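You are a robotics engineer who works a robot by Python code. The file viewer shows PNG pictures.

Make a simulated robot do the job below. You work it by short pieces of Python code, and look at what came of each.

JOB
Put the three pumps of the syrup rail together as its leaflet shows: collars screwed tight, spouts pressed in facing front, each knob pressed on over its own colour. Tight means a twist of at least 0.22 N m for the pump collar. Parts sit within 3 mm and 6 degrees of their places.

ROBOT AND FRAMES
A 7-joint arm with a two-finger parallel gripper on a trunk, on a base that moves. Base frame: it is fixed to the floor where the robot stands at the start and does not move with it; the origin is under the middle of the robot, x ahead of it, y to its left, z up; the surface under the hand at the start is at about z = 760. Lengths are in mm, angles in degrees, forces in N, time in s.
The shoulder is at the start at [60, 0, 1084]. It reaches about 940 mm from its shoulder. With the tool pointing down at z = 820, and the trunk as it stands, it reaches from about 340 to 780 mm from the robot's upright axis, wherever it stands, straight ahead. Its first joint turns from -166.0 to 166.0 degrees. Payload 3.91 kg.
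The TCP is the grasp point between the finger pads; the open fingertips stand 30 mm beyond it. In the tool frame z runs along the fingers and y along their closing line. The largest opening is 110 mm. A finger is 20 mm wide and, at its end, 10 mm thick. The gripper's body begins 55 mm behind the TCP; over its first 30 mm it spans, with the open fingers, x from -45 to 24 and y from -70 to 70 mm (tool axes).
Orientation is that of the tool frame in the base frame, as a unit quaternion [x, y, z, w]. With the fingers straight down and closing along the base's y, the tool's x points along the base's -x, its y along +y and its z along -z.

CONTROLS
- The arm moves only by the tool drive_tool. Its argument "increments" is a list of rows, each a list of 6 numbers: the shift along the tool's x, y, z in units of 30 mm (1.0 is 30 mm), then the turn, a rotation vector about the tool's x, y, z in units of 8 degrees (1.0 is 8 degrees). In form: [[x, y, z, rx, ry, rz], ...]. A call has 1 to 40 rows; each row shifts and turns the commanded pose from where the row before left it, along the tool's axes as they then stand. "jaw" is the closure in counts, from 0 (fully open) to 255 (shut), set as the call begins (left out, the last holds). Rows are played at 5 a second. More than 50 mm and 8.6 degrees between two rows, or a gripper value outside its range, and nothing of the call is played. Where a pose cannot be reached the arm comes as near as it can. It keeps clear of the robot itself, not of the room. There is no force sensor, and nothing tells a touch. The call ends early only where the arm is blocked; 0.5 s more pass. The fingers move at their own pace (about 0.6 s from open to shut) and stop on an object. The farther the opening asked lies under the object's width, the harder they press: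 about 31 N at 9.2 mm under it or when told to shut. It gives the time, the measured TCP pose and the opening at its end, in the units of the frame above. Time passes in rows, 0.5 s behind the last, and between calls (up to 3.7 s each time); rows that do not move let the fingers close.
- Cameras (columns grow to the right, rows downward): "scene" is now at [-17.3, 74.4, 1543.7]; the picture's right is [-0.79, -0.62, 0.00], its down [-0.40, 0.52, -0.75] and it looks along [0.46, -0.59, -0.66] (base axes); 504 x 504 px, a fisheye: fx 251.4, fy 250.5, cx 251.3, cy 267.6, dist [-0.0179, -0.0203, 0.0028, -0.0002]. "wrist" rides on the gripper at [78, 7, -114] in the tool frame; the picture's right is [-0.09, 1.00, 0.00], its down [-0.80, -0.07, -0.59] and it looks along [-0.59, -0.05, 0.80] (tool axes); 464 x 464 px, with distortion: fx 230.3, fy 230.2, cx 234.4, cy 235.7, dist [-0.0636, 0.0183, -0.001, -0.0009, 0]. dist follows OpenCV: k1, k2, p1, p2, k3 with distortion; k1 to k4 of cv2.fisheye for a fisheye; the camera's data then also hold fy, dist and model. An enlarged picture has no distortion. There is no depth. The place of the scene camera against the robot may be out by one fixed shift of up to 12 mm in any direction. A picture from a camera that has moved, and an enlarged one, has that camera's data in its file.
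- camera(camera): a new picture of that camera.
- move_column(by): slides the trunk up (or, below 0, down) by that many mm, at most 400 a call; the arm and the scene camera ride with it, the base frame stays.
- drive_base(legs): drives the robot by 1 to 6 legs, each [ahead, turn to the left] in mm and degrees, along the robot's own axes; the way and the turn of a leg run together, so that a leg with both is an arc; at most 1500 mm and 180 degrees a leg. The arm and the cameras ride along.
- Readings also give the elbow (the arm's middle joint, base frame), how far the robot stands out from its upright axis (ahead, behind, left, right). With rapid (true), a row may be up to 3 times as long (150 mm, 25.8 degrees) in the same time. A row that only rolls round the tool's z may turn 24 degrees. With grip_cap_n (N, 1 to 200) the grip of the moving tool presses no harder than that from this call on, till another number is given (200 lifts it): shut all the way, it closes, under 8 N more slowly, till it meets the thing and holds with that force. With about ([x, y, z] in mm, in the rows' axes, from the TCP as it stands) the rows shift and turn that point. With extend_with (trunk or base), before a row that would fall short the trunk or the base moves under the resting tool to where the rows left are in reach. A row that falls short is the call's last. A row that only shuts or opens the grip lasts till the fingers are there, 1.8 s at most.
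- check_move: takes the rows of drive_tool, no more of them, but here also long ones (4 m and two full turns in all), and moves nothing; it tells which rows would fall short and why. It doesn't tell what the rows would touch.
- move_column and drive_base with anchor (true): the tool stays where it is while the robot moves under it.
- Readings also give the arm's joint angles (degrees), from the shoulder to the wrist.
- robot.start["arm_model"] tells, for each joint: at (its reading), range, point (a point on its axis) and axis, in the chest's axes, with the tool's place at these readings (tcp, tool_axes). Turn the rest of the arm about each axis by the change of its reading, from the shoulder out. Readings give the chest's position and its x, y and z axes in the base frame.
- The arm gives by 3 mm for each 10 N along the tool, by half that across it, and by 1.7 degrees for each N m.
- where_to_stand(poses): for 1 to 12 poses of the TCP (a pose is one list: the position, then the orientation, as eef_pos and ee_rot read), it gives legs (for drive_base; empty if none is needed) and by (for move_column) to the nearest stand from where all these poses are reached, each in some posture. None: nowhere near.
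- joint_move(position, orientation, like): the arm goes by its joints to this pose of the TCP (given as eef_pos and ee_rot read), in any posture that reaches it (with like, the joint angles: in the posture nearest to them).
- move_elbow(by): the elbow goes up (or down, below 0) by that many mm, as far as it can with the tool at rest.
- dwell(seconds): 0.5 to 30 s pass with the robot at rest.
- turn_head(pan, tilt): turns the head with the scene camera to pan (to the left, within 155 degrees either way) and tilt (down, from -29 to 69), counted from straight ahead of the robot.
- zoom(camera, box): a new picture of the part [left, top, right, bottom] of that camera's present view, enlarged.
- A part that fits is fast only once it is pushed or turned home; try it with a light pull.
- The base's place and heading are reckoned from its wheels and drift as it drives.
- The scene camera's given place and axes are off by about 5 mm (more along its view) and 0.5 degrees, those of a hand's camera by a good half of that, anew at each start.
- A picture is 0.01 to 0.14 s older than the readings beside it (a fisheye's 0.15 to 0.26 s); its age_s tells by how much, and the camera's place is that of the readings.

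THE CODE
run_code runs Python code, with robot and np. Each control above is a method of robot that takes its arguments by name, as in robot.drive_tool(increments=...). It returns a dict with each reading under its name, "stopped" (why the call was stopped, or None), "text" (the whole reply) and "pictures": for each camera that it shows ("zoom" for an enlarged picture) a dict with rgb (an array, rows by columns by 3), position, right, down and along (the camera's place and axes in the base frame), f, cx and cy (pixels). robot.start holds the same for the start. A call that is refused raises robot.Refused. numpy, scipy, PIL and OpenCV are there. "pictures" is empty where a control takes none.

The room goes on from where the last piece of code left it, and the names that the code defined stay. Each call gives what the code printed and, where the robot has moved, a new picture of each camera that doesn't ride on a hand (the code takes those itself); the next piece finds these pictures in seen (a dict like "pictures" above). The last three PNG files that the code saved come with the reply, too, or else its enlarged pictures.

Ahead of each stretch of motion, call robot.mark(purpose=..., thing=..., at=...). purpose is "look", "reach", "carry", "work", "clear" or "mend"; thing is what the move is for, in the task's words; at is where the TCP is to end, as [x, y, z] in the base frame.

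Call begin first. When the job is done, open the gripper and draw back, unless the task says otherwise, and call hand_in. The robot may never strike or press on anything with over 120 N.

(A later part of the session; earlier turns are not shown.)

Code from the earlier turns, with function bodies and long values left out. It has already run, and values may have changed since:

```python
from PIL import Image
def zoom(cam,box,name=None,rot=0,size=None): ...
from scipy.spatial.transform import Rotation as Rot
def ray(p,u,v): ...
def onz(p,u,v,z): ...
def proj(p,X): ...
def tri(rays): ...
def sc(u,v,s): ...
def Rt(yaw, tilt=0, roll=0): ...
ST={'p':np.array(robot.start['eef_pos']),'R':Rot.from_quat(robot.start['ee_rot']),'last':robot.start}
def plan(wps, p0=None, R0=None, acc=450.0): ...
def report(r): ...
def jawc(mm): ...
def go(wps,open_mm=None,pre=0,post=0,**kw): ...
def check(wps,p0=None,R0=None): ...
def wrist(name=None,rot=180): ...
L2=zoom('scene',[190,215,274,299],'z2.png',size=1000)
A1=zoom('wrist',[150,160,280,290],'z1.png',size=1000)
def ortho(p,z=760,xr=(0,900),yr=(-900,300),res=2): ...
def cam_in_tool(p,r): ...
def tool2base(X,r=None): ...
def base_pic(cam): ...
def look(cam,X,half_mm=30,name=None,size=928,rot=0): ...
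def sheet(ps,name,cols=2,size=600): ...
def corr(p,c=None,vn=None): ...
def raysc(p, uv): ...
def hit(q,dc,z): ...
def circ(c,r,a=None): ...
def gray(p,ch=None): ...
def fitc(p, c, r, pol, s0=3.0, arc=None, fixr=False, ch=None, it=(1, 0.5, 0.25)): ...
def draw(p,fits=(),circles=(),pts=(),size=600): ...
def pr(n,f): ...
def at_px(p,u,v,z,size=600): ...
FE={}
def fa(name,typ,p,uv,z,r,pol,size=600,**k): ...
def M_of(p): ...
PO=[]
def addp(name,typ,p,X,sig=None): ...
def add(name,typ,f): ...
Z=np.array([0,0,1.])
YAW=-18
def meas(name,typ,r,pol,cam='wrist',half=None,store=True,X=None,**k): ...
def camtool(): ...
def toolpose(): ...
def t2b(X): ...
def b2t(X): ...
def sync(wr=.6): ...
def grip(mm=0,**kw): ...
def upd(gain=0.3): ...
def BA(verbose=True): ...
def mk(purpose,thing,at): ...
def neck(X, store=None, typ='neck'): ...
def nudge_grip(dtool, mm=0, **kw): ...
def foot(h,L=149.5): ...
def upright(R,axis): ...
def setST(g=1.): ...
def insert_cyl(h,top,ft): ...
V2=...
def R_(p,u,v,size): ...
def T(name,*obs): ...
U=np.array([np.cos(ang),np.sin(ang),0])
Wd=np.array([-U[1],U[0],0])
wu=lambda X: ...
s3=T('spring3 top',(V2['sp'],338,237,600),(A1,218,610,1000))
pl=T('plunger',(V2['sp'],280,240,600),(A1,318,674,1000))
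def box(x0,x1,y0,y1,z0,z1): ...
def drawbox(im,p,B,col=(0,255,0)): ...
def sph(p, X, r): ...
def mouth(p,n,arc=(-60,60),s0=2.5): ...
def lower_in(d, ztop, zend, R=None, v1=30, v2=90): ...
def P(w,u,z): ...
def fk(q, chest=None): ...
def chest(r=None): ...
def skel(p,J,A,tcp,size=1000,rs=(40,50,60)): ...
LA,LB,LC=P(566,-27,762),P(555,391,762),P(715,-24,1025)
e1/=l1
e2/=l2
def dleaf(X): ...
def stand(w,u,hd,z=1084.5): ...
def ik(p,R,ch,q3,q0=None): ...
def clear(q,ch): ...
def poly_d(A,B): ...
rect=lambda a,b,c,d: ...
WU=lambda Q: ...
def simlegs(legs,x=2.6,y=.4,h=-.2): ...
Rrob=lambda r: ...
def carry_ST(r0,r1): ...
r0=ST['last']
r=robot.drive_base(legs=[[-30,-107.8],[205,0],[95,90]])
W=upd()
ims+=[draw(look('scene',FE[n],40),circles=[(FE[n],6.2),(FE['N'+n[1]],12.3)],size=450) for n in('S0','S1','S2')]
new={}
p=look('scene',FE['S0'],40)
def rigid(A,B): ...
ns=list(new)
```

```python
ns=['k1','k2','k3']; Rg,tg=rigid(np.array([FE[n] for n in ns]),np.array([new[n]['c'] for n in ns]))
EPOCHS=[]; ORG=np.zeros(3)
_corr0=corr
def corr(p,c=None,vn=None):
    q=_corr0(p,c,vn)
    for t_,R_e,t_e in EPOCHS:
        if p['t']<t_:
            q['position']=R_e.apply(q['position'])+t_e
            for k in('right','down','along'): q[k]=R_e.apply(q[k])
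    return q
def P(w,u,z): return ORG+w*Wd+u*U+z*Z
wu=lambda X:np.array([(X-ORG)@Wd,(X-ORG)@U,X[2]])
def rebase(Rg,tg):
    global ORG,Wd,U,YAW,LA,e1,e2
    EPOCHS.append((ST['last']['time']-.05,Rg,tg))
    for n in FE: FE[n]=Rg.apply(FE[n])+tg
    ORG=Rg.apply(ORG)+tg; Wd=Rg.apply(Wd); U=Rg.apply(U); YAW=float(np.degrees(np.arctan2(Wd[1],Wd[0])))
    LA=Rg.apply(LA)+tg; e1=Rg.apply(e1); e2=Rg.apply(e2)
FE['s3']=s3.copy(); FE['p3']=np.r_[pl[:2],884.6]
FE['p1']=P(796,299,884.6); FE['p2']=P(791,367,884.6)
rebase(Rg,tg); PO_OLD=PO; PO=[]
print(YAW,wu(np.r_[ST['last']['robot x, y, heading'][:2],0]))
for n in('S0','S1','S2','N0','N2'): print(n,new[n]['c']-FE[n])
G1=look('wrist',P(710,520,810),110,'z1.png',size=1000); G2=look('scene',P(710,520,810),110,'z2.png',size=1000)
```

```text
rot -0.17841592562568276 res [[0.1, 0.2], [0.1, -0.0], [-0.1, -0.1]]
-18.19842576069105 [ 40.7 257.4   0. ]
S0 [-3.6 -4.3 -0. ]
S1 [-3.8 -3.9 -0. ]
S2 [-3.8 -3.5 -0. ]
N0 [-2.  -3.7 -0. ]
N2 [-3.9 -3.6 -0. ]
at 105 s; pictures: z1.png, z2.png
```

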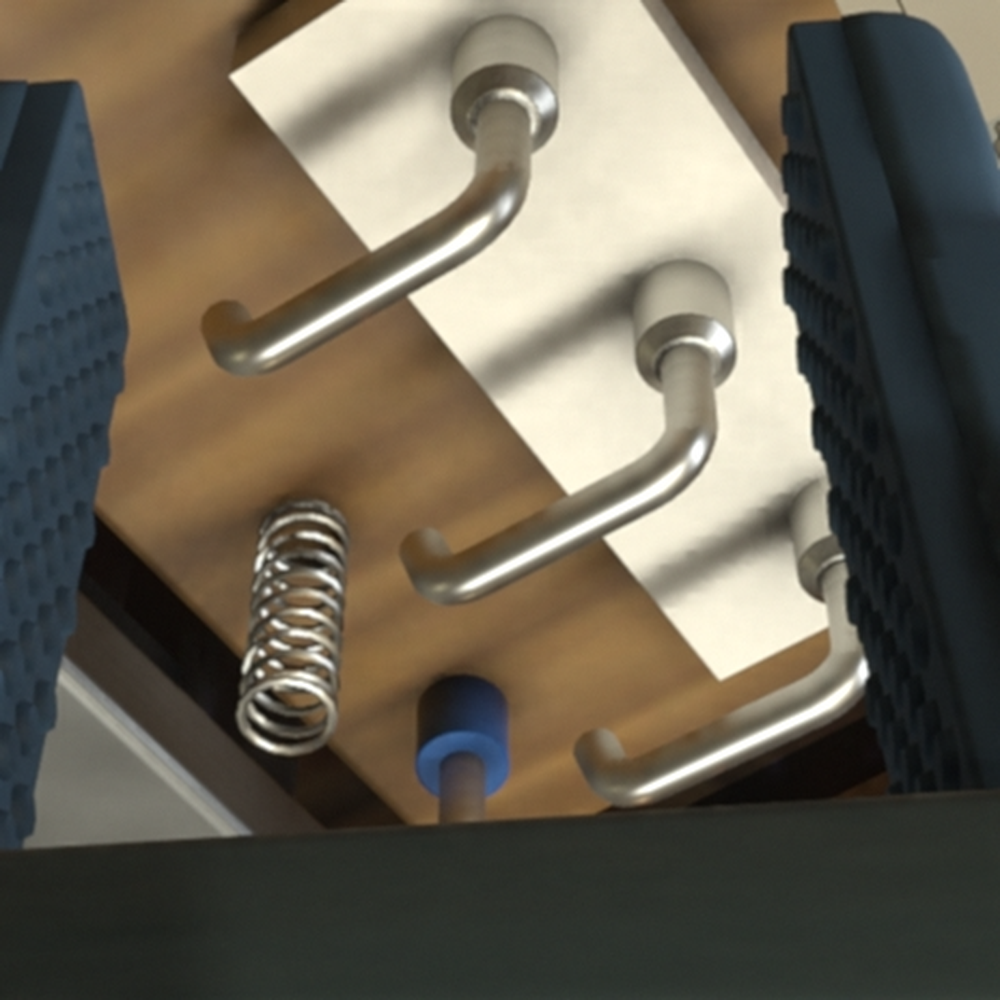

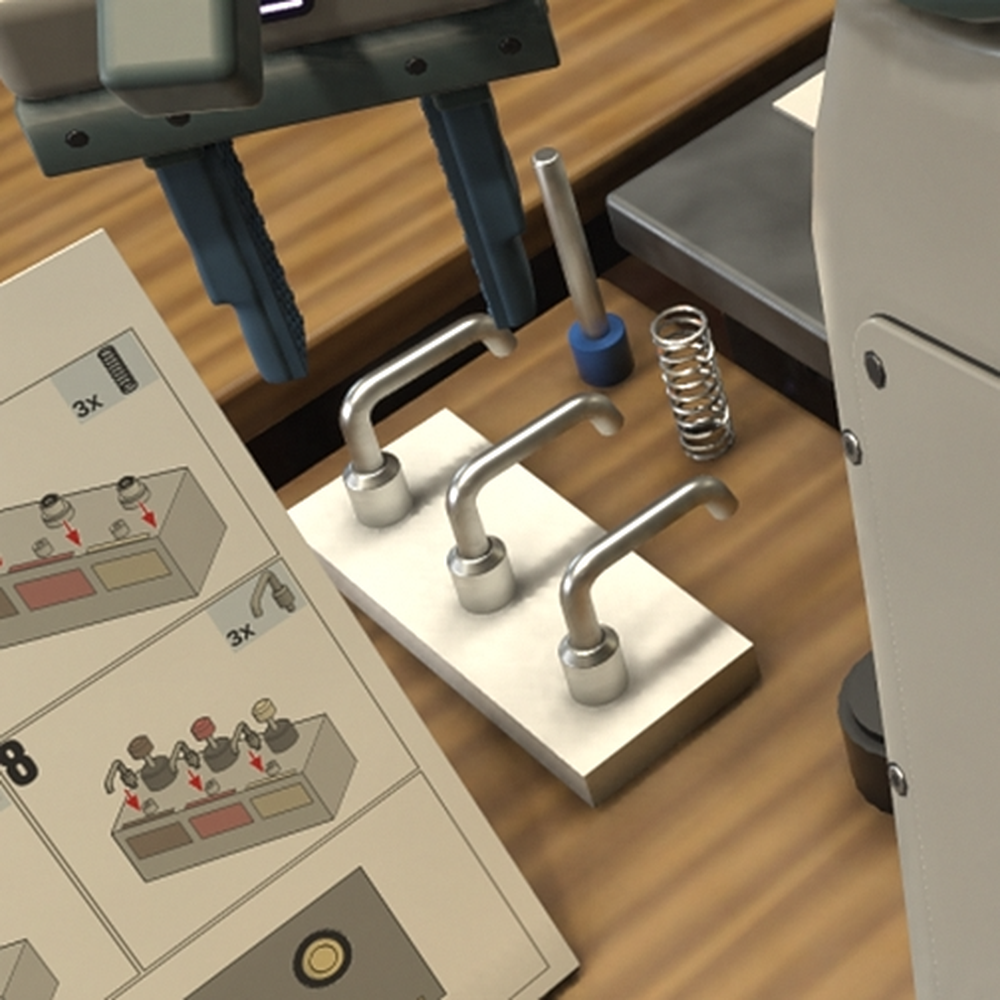

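```python
SSH=np.array([3.8,3.8,0])
_corr1=corr
def corr(p,c=None,vn=None):
    q=_corr1(p,c,vn)
    if p['cam']=='scene' and p['t']>100 and c is None: q['position']=q['position']+SSH
    return q
FE['s3']=T('s3',(V2['sp'],338,237,600),(A1,218,610,1000),(G1,287,716,1000),(G2,680,326,1000))
T('piston top',(V2['sp'],280,241,600),(A1,319,674,1000),(G1,462,764,1000),(G2,597,331,1000))
T('rod top',(V2['sp'],284,129,600),(G2,545,156,1000))
for nm,a,g1,g2,v in (('hub1',(480,251),(504,108),(589,645),(269,389)),('hub2',(551,446),(686,355),(477,553),(211,337))):
    T(nm,(A1,*a,1000),(G1,*g1,1000),(G2,*g2,1000),(V2['sp'],*v,600))
T('hub3',(A1,611,612,1000),(G2,370,468,1000))
T('bend1',(A1,468,308,1000),(G1,497,210,1000),(G2,577,575,1000))
T('tipbend1',(A1,262,360,1000),(G1,240,355,1000),(G2,708,490,1000))
T('tip1',(A1,254,338,1000),(G1,227,320,1000),(G2,722,506,1000))
T('blockFR',(A1,300,173,1000),(G1,229,75,1000),(G2,752,644,1000))
T('blockFL',(A1,553,104,1000),(G2,587,778,1000))
T('blockBR',(A1,508,664,1000),(G1,721,680,1000),(G2,445,408,1000))
T('leafTR',(G2,103,229,1000),(L2,645,101,1000),(V2['sp'],113,83,600));
```

```text
s3 [ 496.8 -785.8  826.7] [0.9 0.5 0.4 1.3] wu [719.9 589.2 826.7]
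piston top [ 558.9 -805.3  784.7] [0.6 0.4 1.  0.6] wu [785.  588.3 784.7]
rod top [ 563.8 -810.2  877.9] [0. 0.] wu [791.2 591.4 877.9]
hub1 [ 453.  -644.5  804. ] [0.1 0.1 1.4 1.3] wu [634.2 468.6 804. ]
hub2 [ 522.  -671.4  797.5] [0.7 0.3 0.7 0.6] wu [708.2 472.6 797.5]
hub3 [ 586.3 -693.   801.2] [0.2 0.2] wu [776.  473.  801.2]
bend1 [ 453.9 -648.7  836.2] [2.1 1.1 1.8] wu [636.4 472.3 836.2]
tipbend1 [ 436.1 -710.3  827. ] [0.2 0.8 0.7] wu [638.7 536.4 827. ]
tip1 [ 431.7 -710.5  819.1] [0.8 0.5 0.5] wu [634.6 538.  819.1]
blockFR [ 410.7 -683.4  776.2] [0.3 0.2 0.4] wu [606.2 518.8 776.2]
blockFL [ 437.7 -608.9  773.1] [0.8 0.8] wu [608.6 439.6 773.1]
blockBR [ 602.1 -752.5  772.4] [0.4 0.2 0.4] wu [809.6 524.6 772.4]
leafTR [ 542.8 -596.9 1022.8] [0.5 0.9 0.4] wu [ 704.6  395.3 1022.8]
at 105 s; pictures: none, as the robot has not moved
```

```python
s=FE['s3'].copy(); s[2]=828.3; Rs=Rt(-75)
wp=[(s+110*Z,Rs,220,60),(s+45*Z,Rs,180,5),(s+16*Z,Rs,70)]
check(wp)
r=go(wp,open_mm=42)
W=upd(); ps=look('wrist',s-25*Z,30); print(toolpose()[0]-s); Image.fromarray(W['rgb']).resize((928,928),Image.LANCZOS).save('w.png')
Image.fromarray(draw(ps,circles=[(s,11.2),(np.r_[s[:2],762],11.2)],size=800)).save('z1.png')
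```

```text
14 every row is in reach
t 108.1 pos [ 496.1 -787.   842.4] err [-0.7 -1.2 -1.9] roterr [ 0.    0.   -0.21] open 42.5 stop None q [37.9, 73.8, 28.6, 45.3, -30.1, 66.2, 40.2]
  cam err [-0.2 -1.8 -0.5] [-0.05 -0.07 -0.22]
[-0.2 -1.8 15.5]
at 108 s; pictures: scene, w.png, z1.png
```

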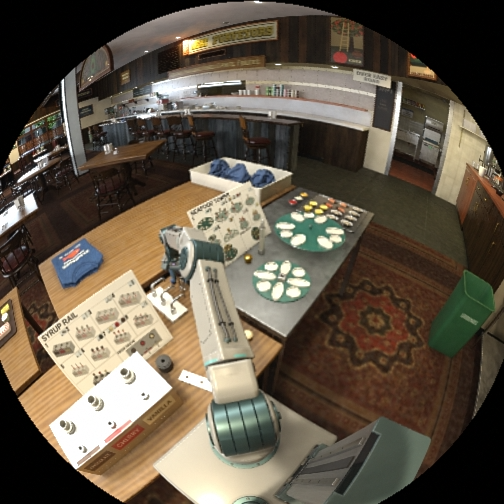

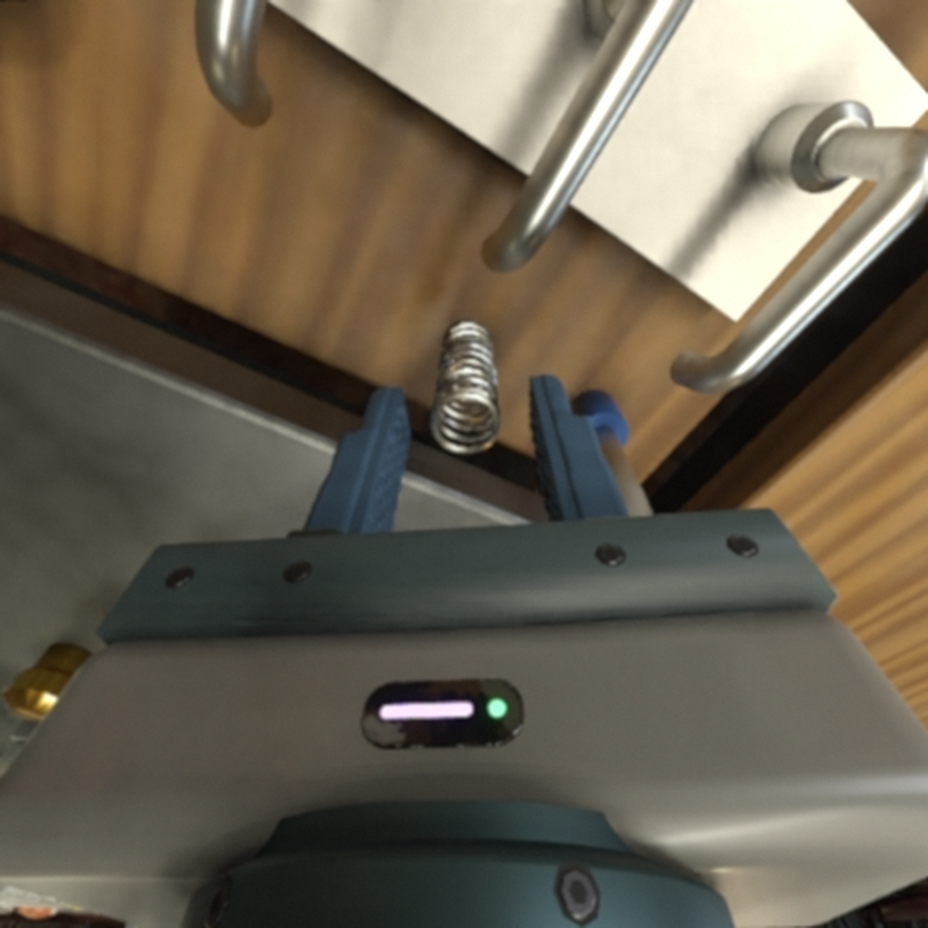

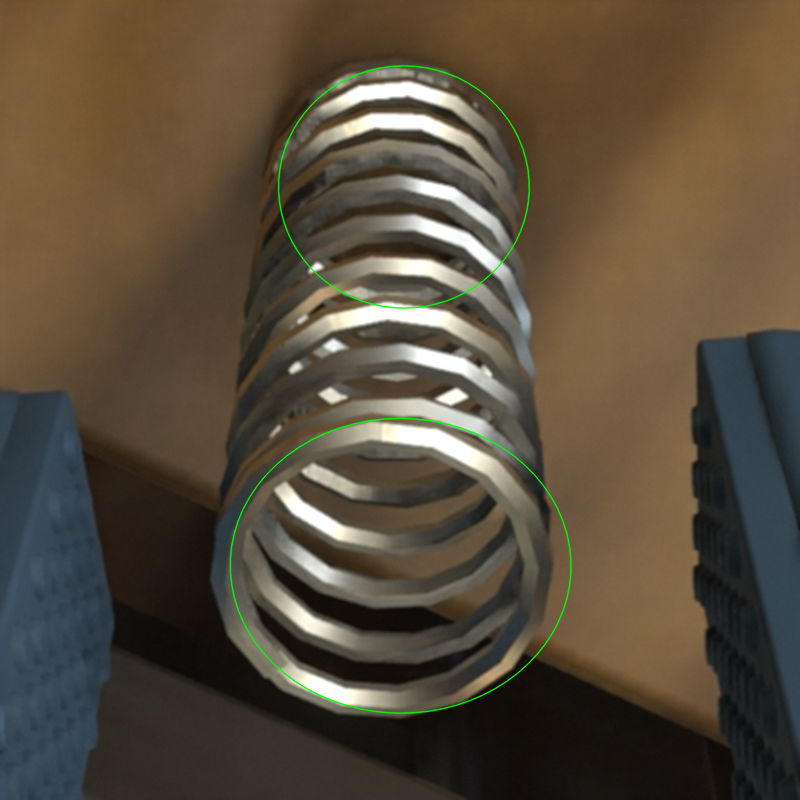

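```python
def grid(x0,x1,y0,y1,z0,z1,n=4): return np.array([[x,y,z] for x in np.linspace(x0,x1,n) for y in np.linspace(y0,y1,n+1) for z in np.linspace(z0,z1,n)])
def hand_pts(op,held=0):
    Hh=[grid(-45,24,-60,60,-55,-100),grid(-10,10,-op/2-18,op/2+18,-55,30),grid(68,102,-12,26,-108,-145),grid(-42,42,-42,42,-100,-240)]
    if held: Hh.append(grid(-12,12,-12,12,30,held))
    return np.vstack(Hh)
def poses_of(wps):
    rows,_,_=plan(wps); p,R=ST['p'].copy(),ST['R']; out=[]
    for r_ in rows:
        for k in(0,1):
            out.append((p+R.apply(np.array(r_[:3])*15*(k+1)),R*Rot.from_rotvec(np.radians(np.array(r_[3:])*4*(k+1)))))
        p,R=out[-1]
    return out
def leafcheck(wps,op=40,held=0):
    Hp=hand_pts(op,held); ds=[dleaf(R.apply(Hp)+p).min() for p,R in poses_of(wps)]; i=int(np.argmin(ds)); print('hand to leaflet',round(ds[i]),'at',wu(poses_of(wps)[i][0]),'rows',len(ds)//2); return ds[i]
st=b2t(at_px(ps,381,569,828.3,800)); print(st)
G3={'hub3':look('wrist',P(776,473,810),45),'nose':look('wrist',P(706,530,830),40),'pl':look('wrist',P(784,587,790),30)}
L=843.2-761.5
r=nudge_grip([st[0],st[1],0],mm=16)
n=FE['N1'].copy(); n[2]=945.7
mk('carry','spring',n+33*Z)
ST['p']=ST['p']+[-.3,-.9,-.8]
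wp=[(np.r_[ST['p'][:2],1000],Rs,220,70),(P(500,400,1070),Rt(-50),230,90),(np.r_[n[:2],1070],Rt(YAW),230,28),(n+(L+7)*Z,Rt(YAW),80)]
assert leafcheck(wp,22,L)>25
r=go(wp)
W=upd(); pq=look('wrist',n+15*Z,30); pt=look('wrist',t2b([0,0,17]),14)
f=mouth(pq,n,s0=4); d=f['c']-t2b([0,0,L]); print(d,f['c']-n)
sheet([draw(pq,[f],circles=[(f['c']+.6*Z,16),(t2b([0,0,L-1]),11.2)],size=800),draw(pt,circles=[(t2b([0,0,15]),11.2)],size=800)],'z1.png',2,800)
```

```text
[ 2.  -0.6 15.5]
t 109.0 pos [ 494.6 -786.   843.5] err [-1.  -1.6 -0.4] roterr [-0.06 -0.08 -0.14] open 21.8 stop None q [38.8, 73.3, 30.4, 46.7, -32.0, 66.1, 41.2]
hand to leaflet 95 at [ 596.8  483.9 1039. ] rows 22
t 113.9 pos [ 421.  -169.2 1035. ] err [1.7 1.4 0.6] roterr [ 0.02  0.11 -0.1 ] open 21.8 stop None q [15.3, 25.0, 59.7, 116.6, -26.8, 53.4, 58.2]
  cam err [1.7 1.8 0.5] [ 0.04  0.14 -0.06]
mouth [ 420.19 -170.87  945.1 ] r 12.25 rms 0.03 n 18
[-0.6 -2.1 -8.1] [ 0.9 -0.2 -0.6]
at 114 s; pictures: scene, z1.png
```

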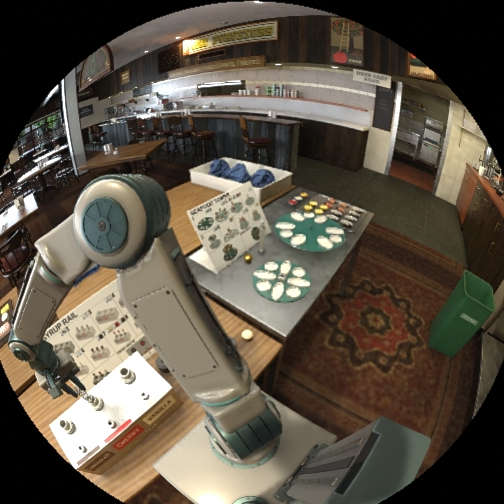

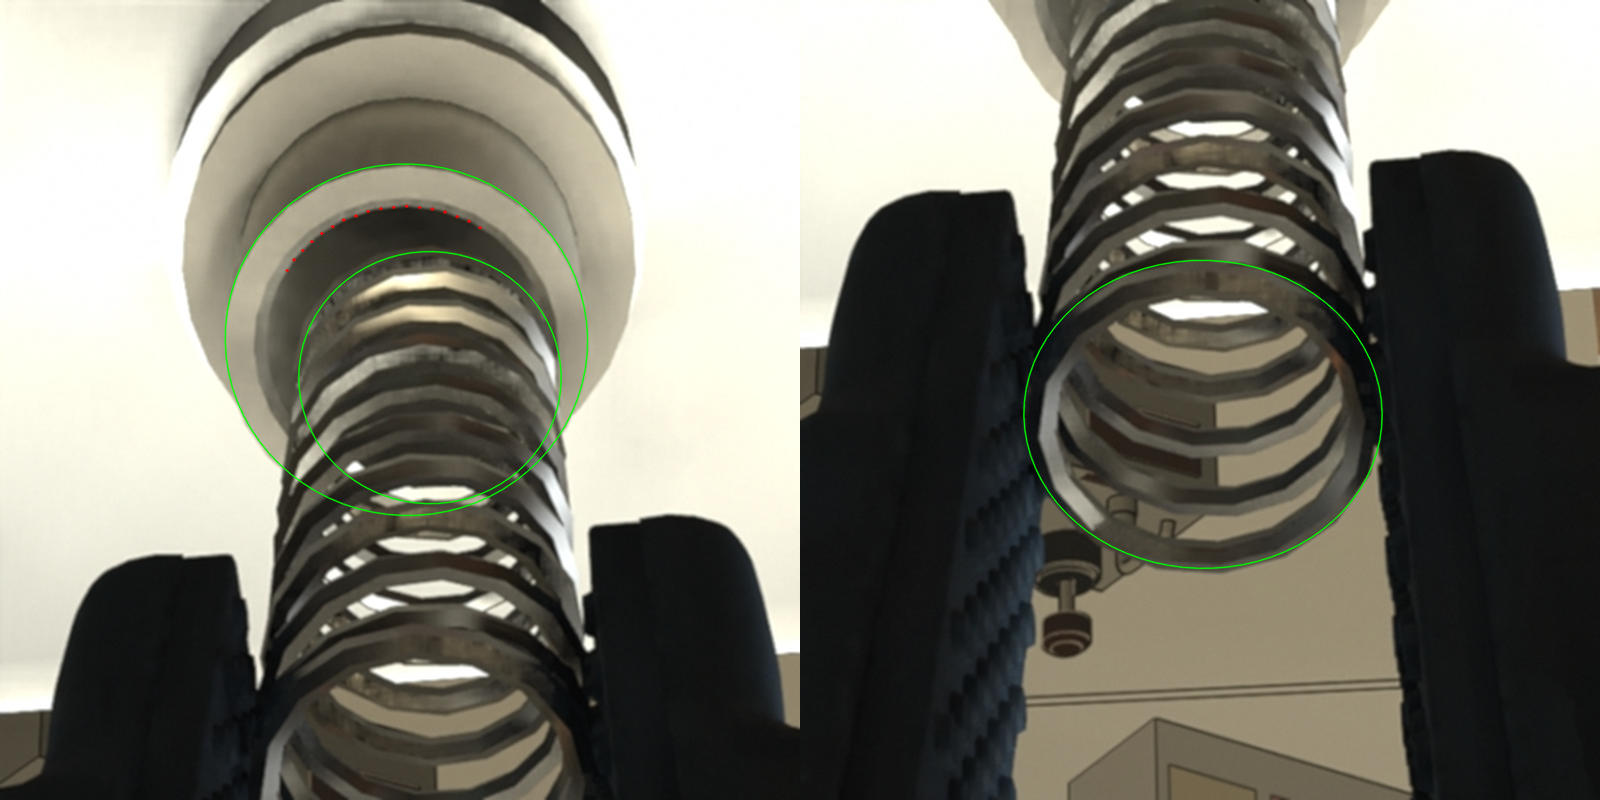

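```python
d=f['c']-t2b([-.3,-.1,L]); print(d)
r=lower_in(d,7.5,978.5)
W=upd(0); pq=look('wrist',n,24,'z1.png',size=600)
```

```text
[-0.8 -1.9 -8.1]
t 115.4 pos [ 418.6 -172.   980.3] err [-0.4  0.   1.8] roterr [ 0.01  0.07 -0.08] open 21.8 stop None q [10.7, 30.0, 54.2, 120.1, -33.8, 46.6, 63.7]
  cam err [-0.1 -0.2  1.8] [ 0.02  0.08 -0.09]
at 115 s; pictures: scene, z1.png
```

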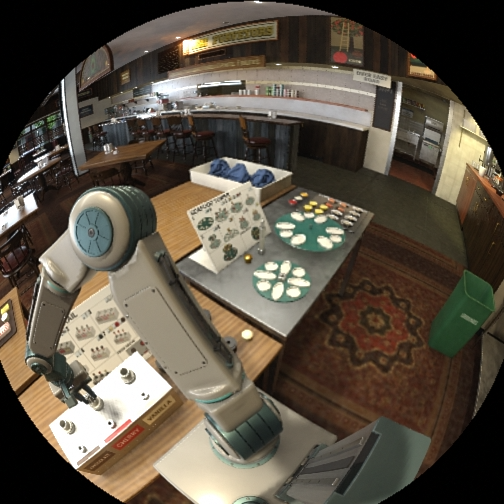

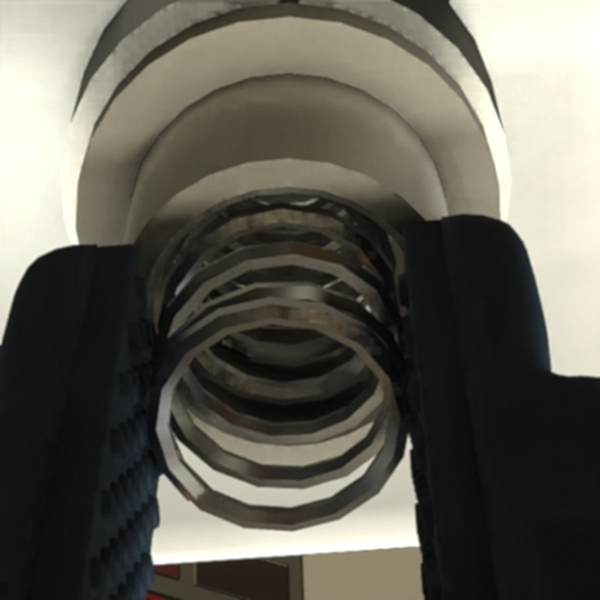

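```python
r=grip(36); W=upd(); pq=look('wrist',n,24)
FE['N1']=FE['N1']+[0.3,-.2,0]
pl3=P(784.5,587.5,884)
Rp=Rt(-44,14); g=pl3-14*Z-Rp.apply([0,0,17])
mk('reach','plunger',g)
wp=[(n+80*Z,Rt(YAW),150,25),(P(520,440,1030),Rt(-35,8),230,100),(g+110*Z,Rp,220,50),(g+35*Z,Rp,120)]
assert leafcheck(wp,36)>25; check(wp+[(g,Rp,50)])
r=go(wp)
W=upd(); pp=look('wrist',pl3-60*Z,50); pt=look('wrist',pl3,12); Image.fromarray(W['rgb']).resize((928,928),Image.LANCZOS).save('w.png')
sheet([pq,draw(pp,circles=[(pl3,5.5),(np.r_[pl3[:2],785],11.6),(np.r_[pl3[:2],761],11.6)]),draw(pt,circles=[(pl3,5.5)])],'z1.png',3,600)
```

```text
t 116.0 pos [ 418.8 -172.1  980.3] err [-0.2 -0.1  1.8] roterr [ 0.01  0.07 -0.08] open 36.0 stop None q [10.7, 30.0, 54.2, 120.1, -33.8, 46.6, 63.7]
  cam err [ 0.1 -0.3  1.8] [ 0.02  0.09 -0.1 ]
hand to leaflet 79 at [ 602.9  485.5 1019.3] rows 22
25 every row is in reach
t 121.0 pos [ 553.1 -802.8  923.6] err [-2.6 -1.3  2.1] roterr [0.03 0.24 0.21] open 36.0 stop None q [37.1, 69.6, 35.4, 43.5, -37.9, 60.6, 13.6]
  cam err [ 0.5 -0.8  2.2] [-0.07  0.17  0.25]
at 121 s; pictures: scene, w.png, z1.png
```

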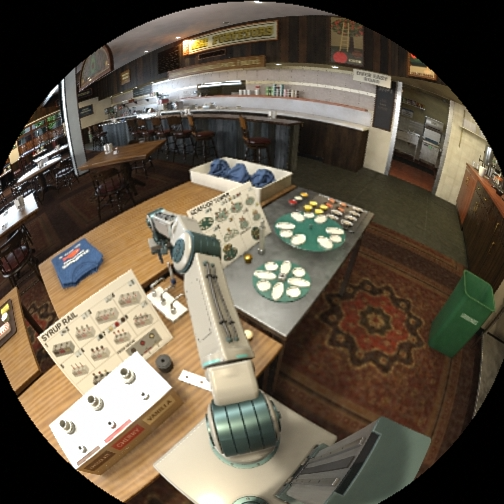

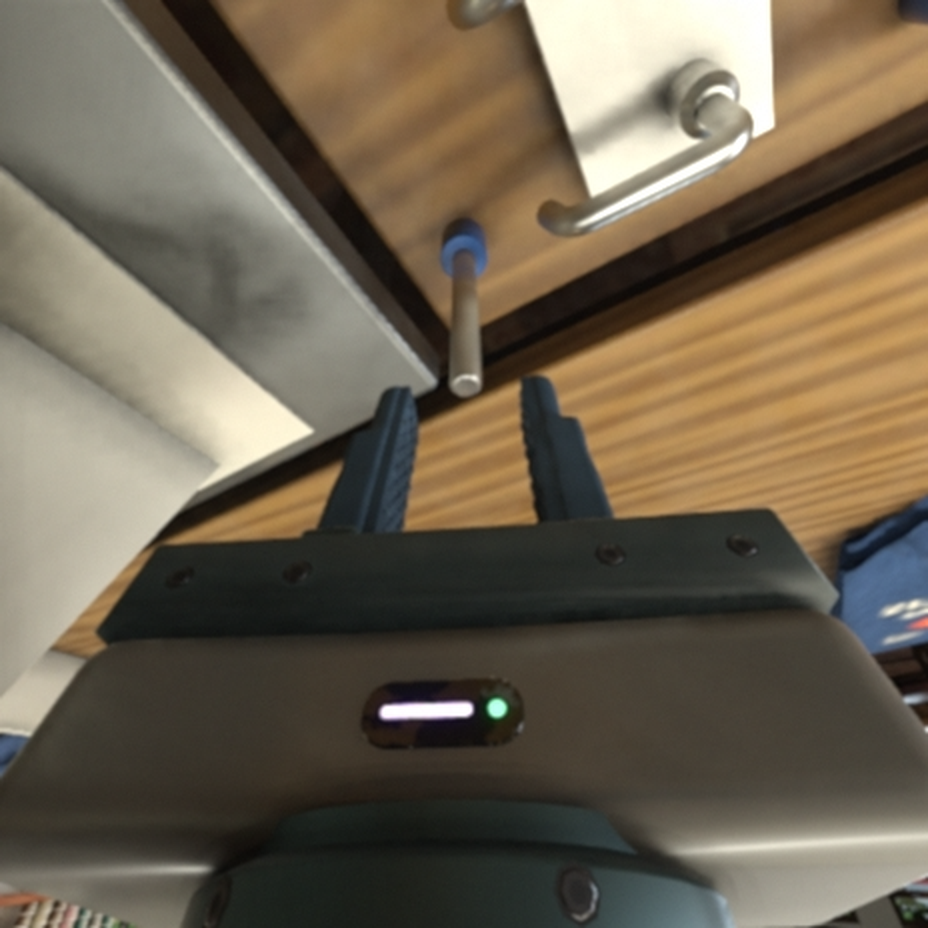

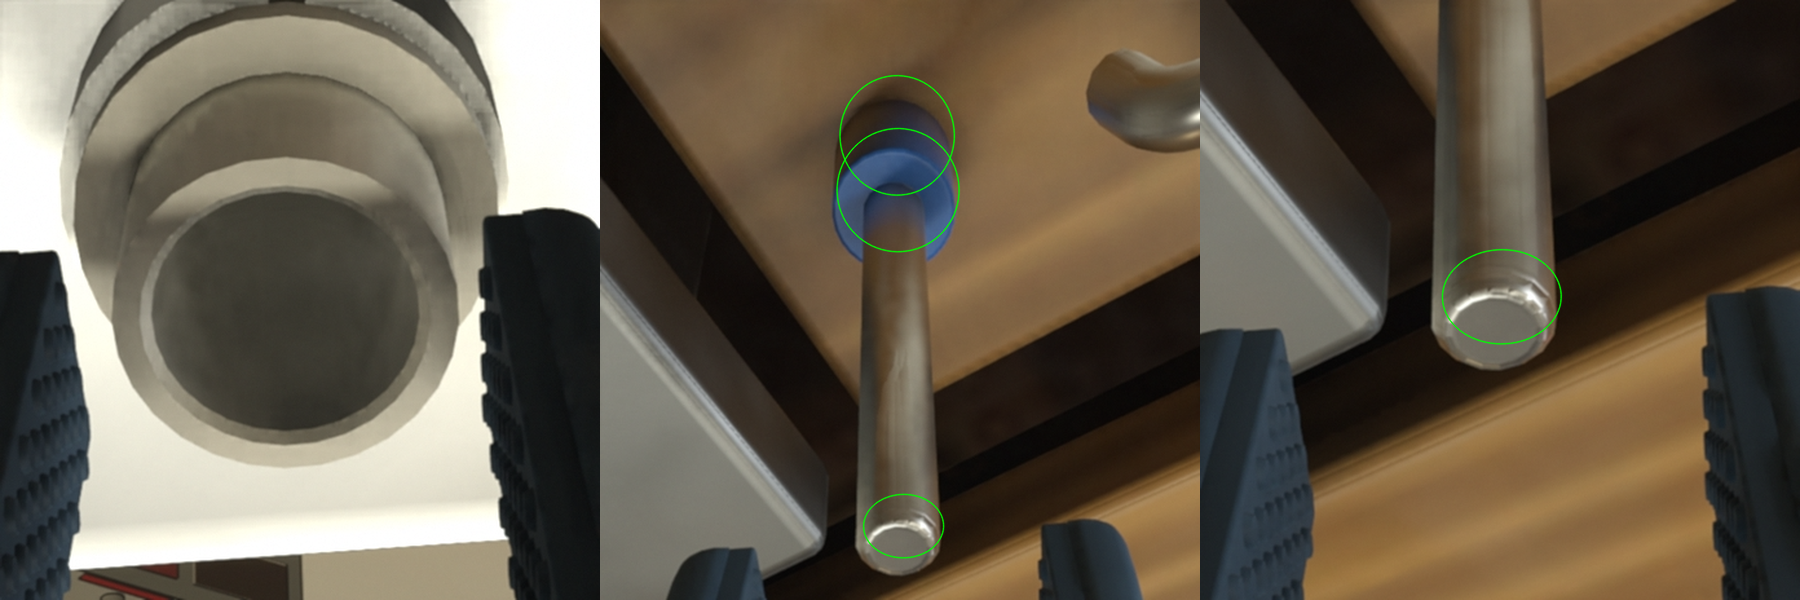

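```python
def zon(p,u,v,xy,size=600):
    o,d=R_(p,u,v,size); t=((np.array(xy)[:2]-o[:2])@d[:2])/(d[:2]@d[:2]); return o+d*t
pz=look('wrist',np.r_[pl3[:2],775],20); BLUE=(-1,0,1)
ft=fitc(pz,at_px(pp,294,210,785),11.6,-1,2,arc=(60,130,230,300),ch=BLUE); pr('ptop',ft)
fb=fitc(pz,at_px(pp,293,160,761.3),11.6,-1,2,arc=(-70,70),ch=BLUE,fixr=True); pr('pbot',fb)
print('piston top',zon(pp,294,210,fb['c']),'rod top',zon(pt,296,330,fb['c']),wu(fb['c']))
T('rodtop',(pt,296,330,600),(G2,545,156,1000),(V2['sp'],284,129,600))
T('ptop',(pp,294,210,600),(A1,319,674,1000),(G1,462,764,1000))
Image.fromarray(draw(pz,[ft,fb],size=700)).save('z1.png')
```

```text
ptop [ 560.52 -807.73  785.  ] r 11.87 rms 0.07 n 28
pbot [ 559.9  -808.25  761.3 ] r 11.60 rms 0.17 n 24
piston top [ 560.6 -807.6  784.4] rod top [ 560.7 -807.5  884.2] [786.9 590.8 761.3]
rodtop [ 565.2 -812.1  876.4] [0.3 0.4 0.1] wu [793.1 592.8 876.4]
ptop [ 562.7 -809.7  778.2] [0.3 0.5 0.6] wu [790.  591.3 778.2]
at 121 s; pictures: z1.png
```

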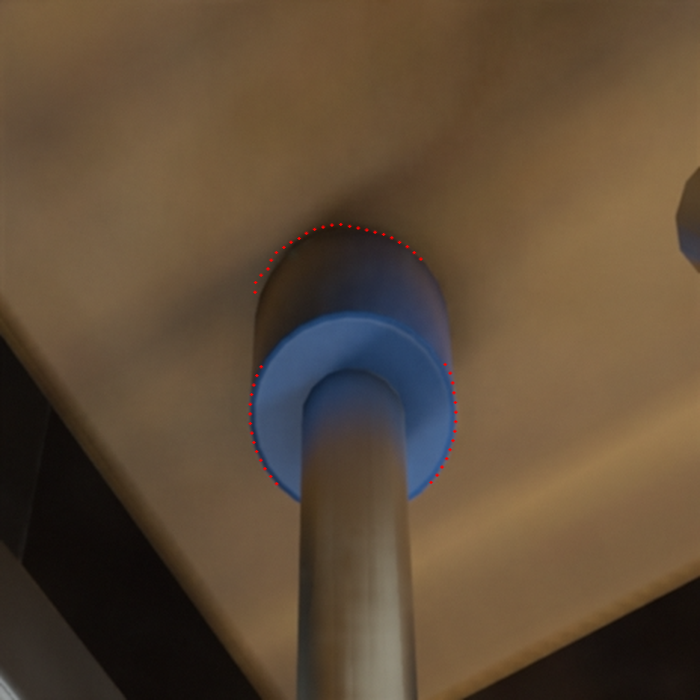

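```python
rt=at_px(pt,296,330,883); print(rt)
setST()
g=rt-14*Z-Rp.apply([0,0,17])
r=go([(g+15*Z,Rp,70,5),(g,Rp,50)],open_mm=28)
W=upd(); pt=look('wrist',rt,12); pz=look('wrist',np.r_[rt[:2],775],20)
sheet([draw(pt,circles=[(rt,5.6)]),draw(pz,circles=[(np.r_[rt[:2],784.4],11.8),(np.r_[rt[:2],761.3],11.8)])],'z1.png'); print(b2t(rt))
```

```text
[ 561.4 -808.3  883. ]
t 122.2 pos [ 556.2 -804.2  884.3] err [-2.2  1.2 -1.2] roterr [-0.09  0.15 -0.16] open 27.8 stop None q [37.1, 73.5, 36.5, 42.6, -40.9, 58.4, 15.0]
  cam err [-0.6  1.7 -1.9] [-0.09  0.13 -0.25]
[-5.4 -0.8  2. ]
at 122 s; pictures: scene, z1.png
```

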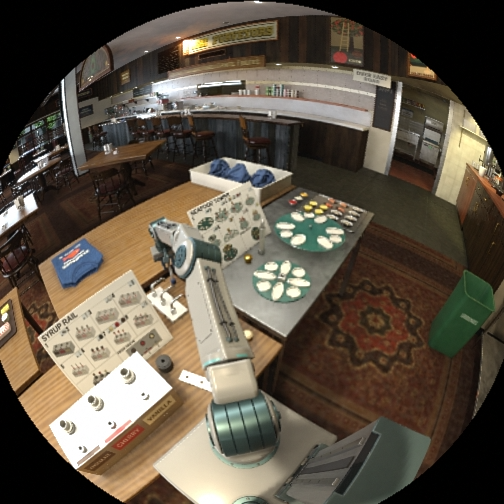

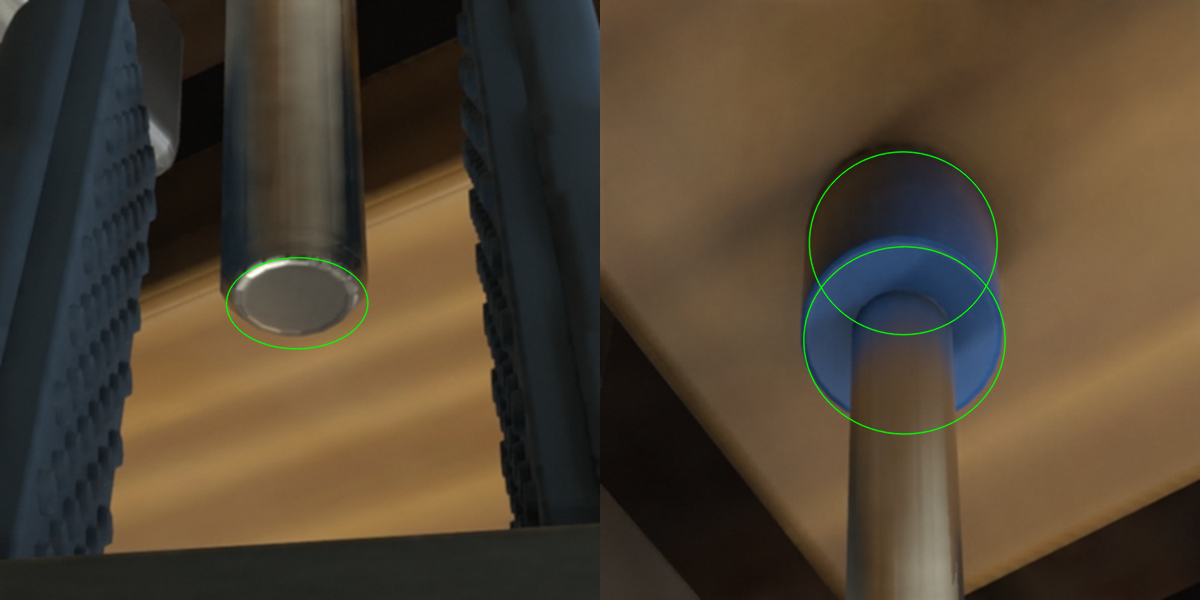

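```python
ft=fitc(pz,np.r_[rt[:2],784.4]+[-1,1,0],11.8,-1,2,arc=(40,130,230,320),ch=BLUE); pr('ptop',ft)
rt2=zon(pt,295,297,ft['c']); print(rt2,b2t(rt2),b2t(rt2-14*Z))
r=nudge_grip([-1,-1,0],mm=0); W=upd()
def plunger_in_tool(guess_top,axis=None):
    # piston top circle and rod top seen in the hand; lengths known
    pz=look('wrist',guess_top-100*Z,20)
    f=fitc(pz,guess_top-99.7*Z,11.8,-1,2.5,arc=(40,130,230,320),ch=BLUE); pr('ptop',f); return pz,f
pz,f=plunger_in_tool(np.r_[ft['c'][:2],884.1]); pt=look('wrist',rt,12)
PT_TOP=b2t(zon(pt,295,297,f['c'])); PT_PIS=b2t(f['c']); print(PT_TOP,PT_PIS); sheet([draw(pz,[f]),draw(pt,circles=[(np.r_[f['c'][:2],884.1],5.6)])],'z2.png')
PT_TOP=b2t(np.r_[f['c'][:2],884.1]); FOOT=b2t(np.r_[f['c'][:2],761.3])
n=FE['N0'].copy(); n[2]=945.7; Rq=Rt(YAW+15,14)
tg=n+8*Z-Rq.apply(FOOT); mk('carry','plunger',tg-50*Z)
wp=[(ST['p']+130*Z,Rp,200,70),(P(510,430,1110),Rt(-30,14),230,90),(np.r_[tg[:2],1110],Rq,230,28),(tg,Rq,80)]
assert leafcheck(wp,12,128)>25; check(wp)
r=go(wp); W=upd(); Image.fromarray(W['rgb']).resize((928,928),Image.LANCZOS).save('w.png')
pq=look('wrist',n+15*Z,30); f=mouth(pq,n,s0=4)
fp=fitc(pq,t2b(PT_PIS),11.8,-1,2.5,arc=(60,130,230,300),ch=BLUE); pr('ptop',fp); print(b2t(fp['c']),PT_PIS)
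Image.fromarray(draw(pq,[f,fp],circles=[(t2b(FOOT),11.8)],size=800)).save('z1.png')
```

```text
ptop [ 560.4  -807.55  784.4 ] r 11.86 rms 0.07 n 34
[ 560.5 -807.5  883.2] [-4.4 -0.8  1.5] [-1.  -0.8 15.1]
t 122.8 pos [ 557.5 -805.3  885. ] err [-0.5  1.1 -0.3] roterr [ 0.24 -0.39 -0.18] open 10.8 stop None q [37.4, 73.5, 36.8, 42.7, -40.6, 58.0, 14.7]
  cam err [-1.4  0.6 -1.9] [ 0.16 -0.32 -0.14]
ptop [ 559.9 -808.7  784.4] r 11.85 rms 0.05 n 34
[-4.3  1.6  1.2] [19.9 -0.3 97.1]
hand to leaflet 85 at [ 579.7  469.4 1085.8] rows 26
26 every row is in reach
t 128.5 pos [ 455.3  -41.7 1072.8] err [-0.1  0.3 -3. ] roterr [-0.04 -0.14 -0.27] open 10.8 stop None q [78.4, -33.3, 110.8, 107.0, 33.6, 50.4, 4.6]
  cam err [ 0.9 -0.6 -3.7] [ 0.1  -0.07 -0.19]
mouth [461.38 -43.97 945.1 ] r 12.25 rms 0.09 n 19
ptop [460.56 -42.69 973.13] r 11.79 rms 0.08 n 27
[19.9 -0.1 97.1] [19.9 -0.3 97.1]
at 128 s; pictures: scene, z2.png, w.png, z1.png
```

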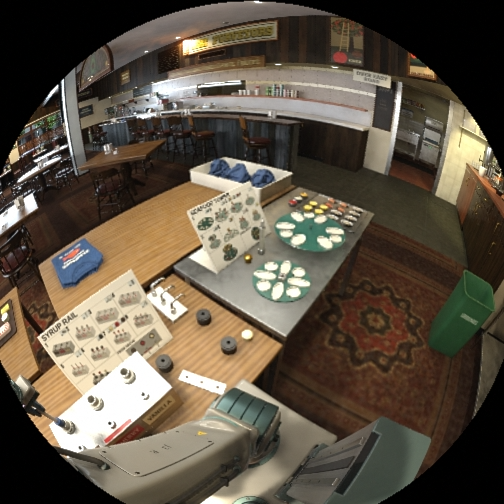

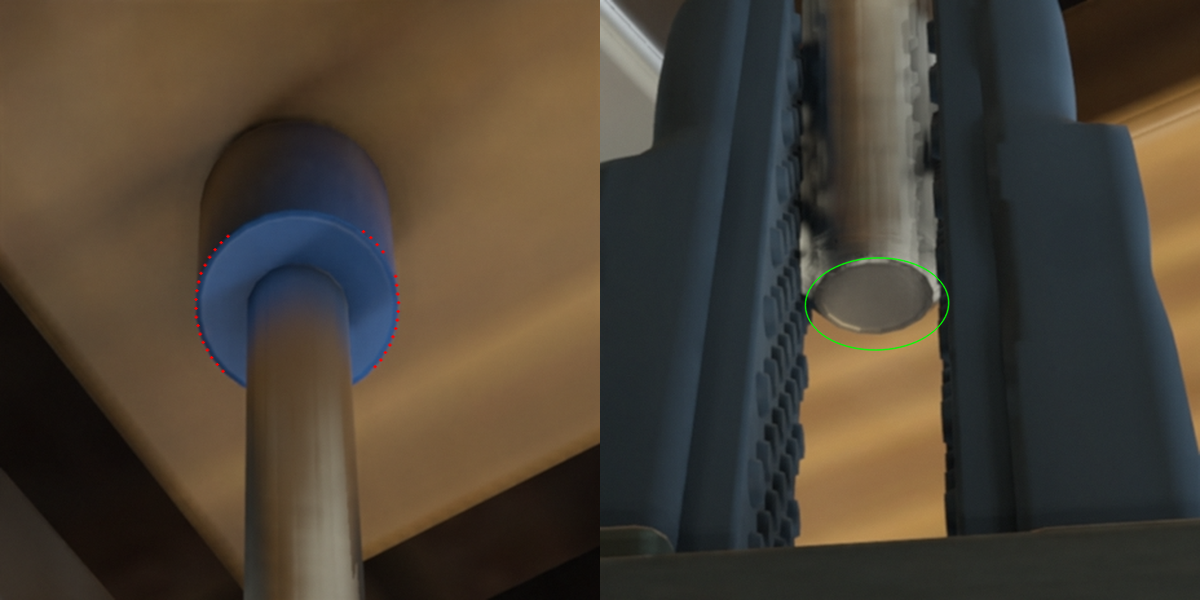

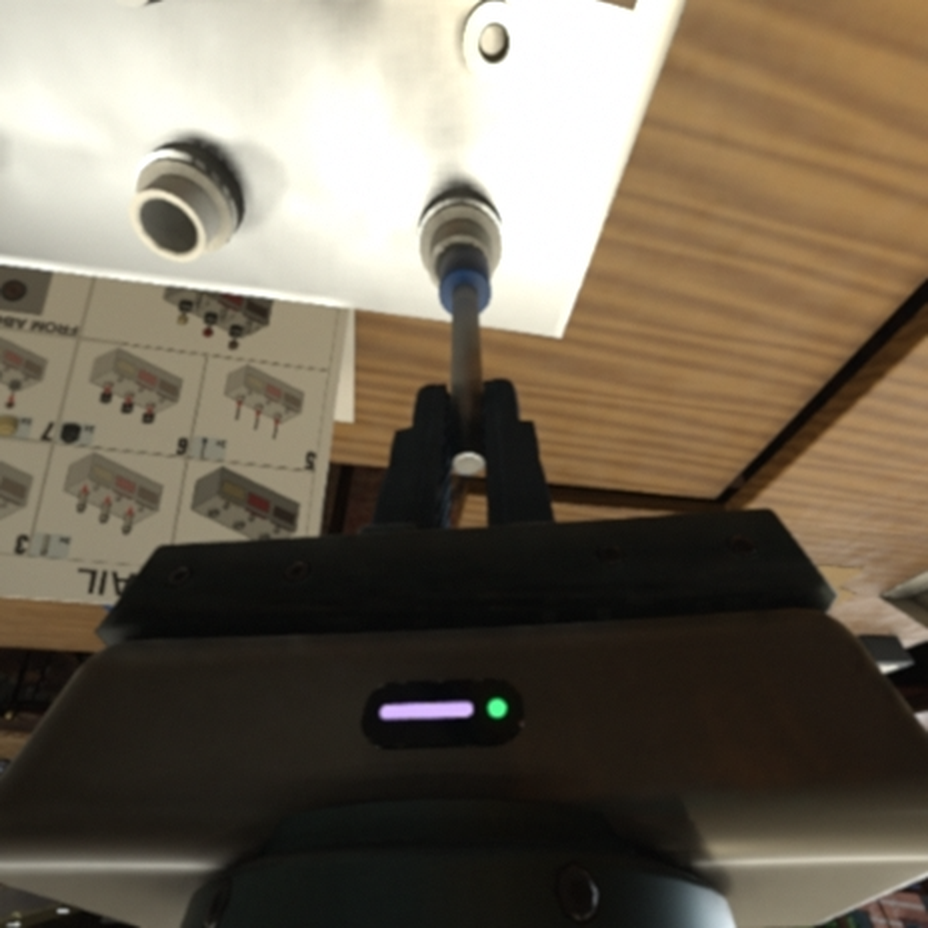

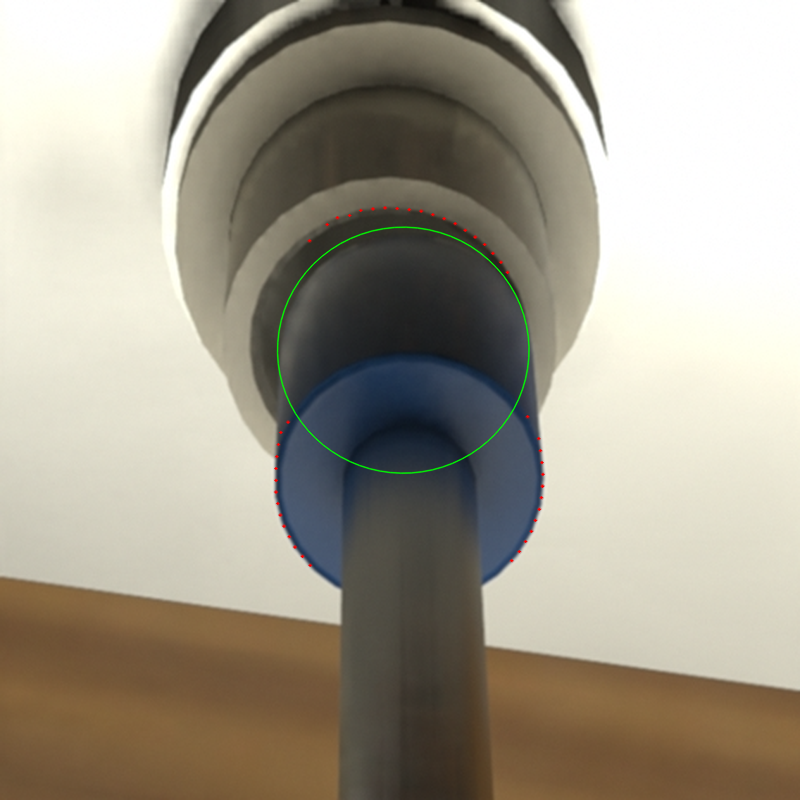

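```python
print(ST['last']['elbow'],wu(np.array(ST['last']['elbow'])))
def mouth2(p,n,s0=2.5):
    n=np.r_[n[:2],945.7]
    fo=fitc(p,n,16,-1,s0,arc=(-55,55),fixr=True); pr('outer',fo)
    fi=fitc(p,fo['c'],13.2,1,.6,arc=(-90,90),fixr=True,it=(1,1)); pr('chamfer',fi)
    return fo,fi
fo,fi=mouth2(pq,n+[1,-1,0])
print(t2b(FOOT),t2b(PT_PIS),t2b(PT_TOP))
Image.fromarray(draw(pq,[fo,fi],circles=[(fo['c'],16),(t2b(FOOT)+Z,11.8)],size=900)).save('z1.png')
```

```text
[77.1, -64.9, 1394.1] [  96.1   35.4 1394.1]
outer [462.17 -44.5  945.7 ] r 16.00 rms 0.03 n 22
chamfer [461.99 -44.44 945.7 ] r 13.20 rms 0.08 n 33
[460.6 -43.  950. ] [460.6 -42.9 973.1] [ 460.7  -42.6 1072.8]
at 128 s; pictures: z1.png
```

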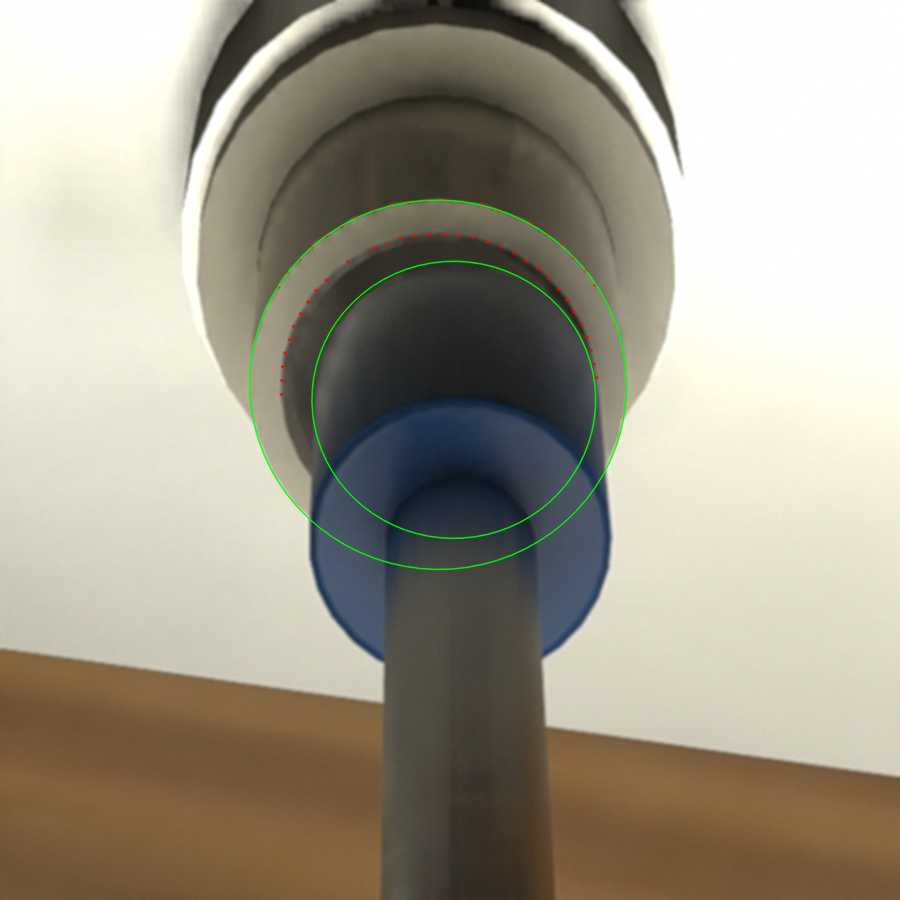

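```python
d=(fo['c']+fi['c'])/2-t2b(FOOT); print(d); d[2]=0
ST['p'][2]=toolpose()[0][2]+.3
p0=ST['p'].copy()
r=go([(p0+d-1*Z,None,20,.8),(p0+d-12*Z,None,25,0),(p0+d-40*Z,None,50)])
W=upd(0); pq=look('wrist',n+15*Z,30); pt=look('wrist',t2b(PT_TOP),12)
sheet([draw(pq,circles=[(t2b(PT_PIS),11.8)]),draw(pt,circles=[(t2b(PT_TOP),5.6)]),look('scene',n+30*Z,40)],'z1.png',3)
```

```text
[ 1.5 -1.5 -4.3]
t 130.0 pos [ 456.   -41.3 1034.1] err [-1.   2.2  1.7] roterr [ 0.07  0.12 -0.19] open 10.8 stop None q [81.4, -35.8, 114.9, 109.5, 37.4, 45.9, 1.9]
  cam err [-0.8  1.3  0.9] [ 0.02  0.08 -0.22]
at 130 s; pictures: scene, z1.png
```

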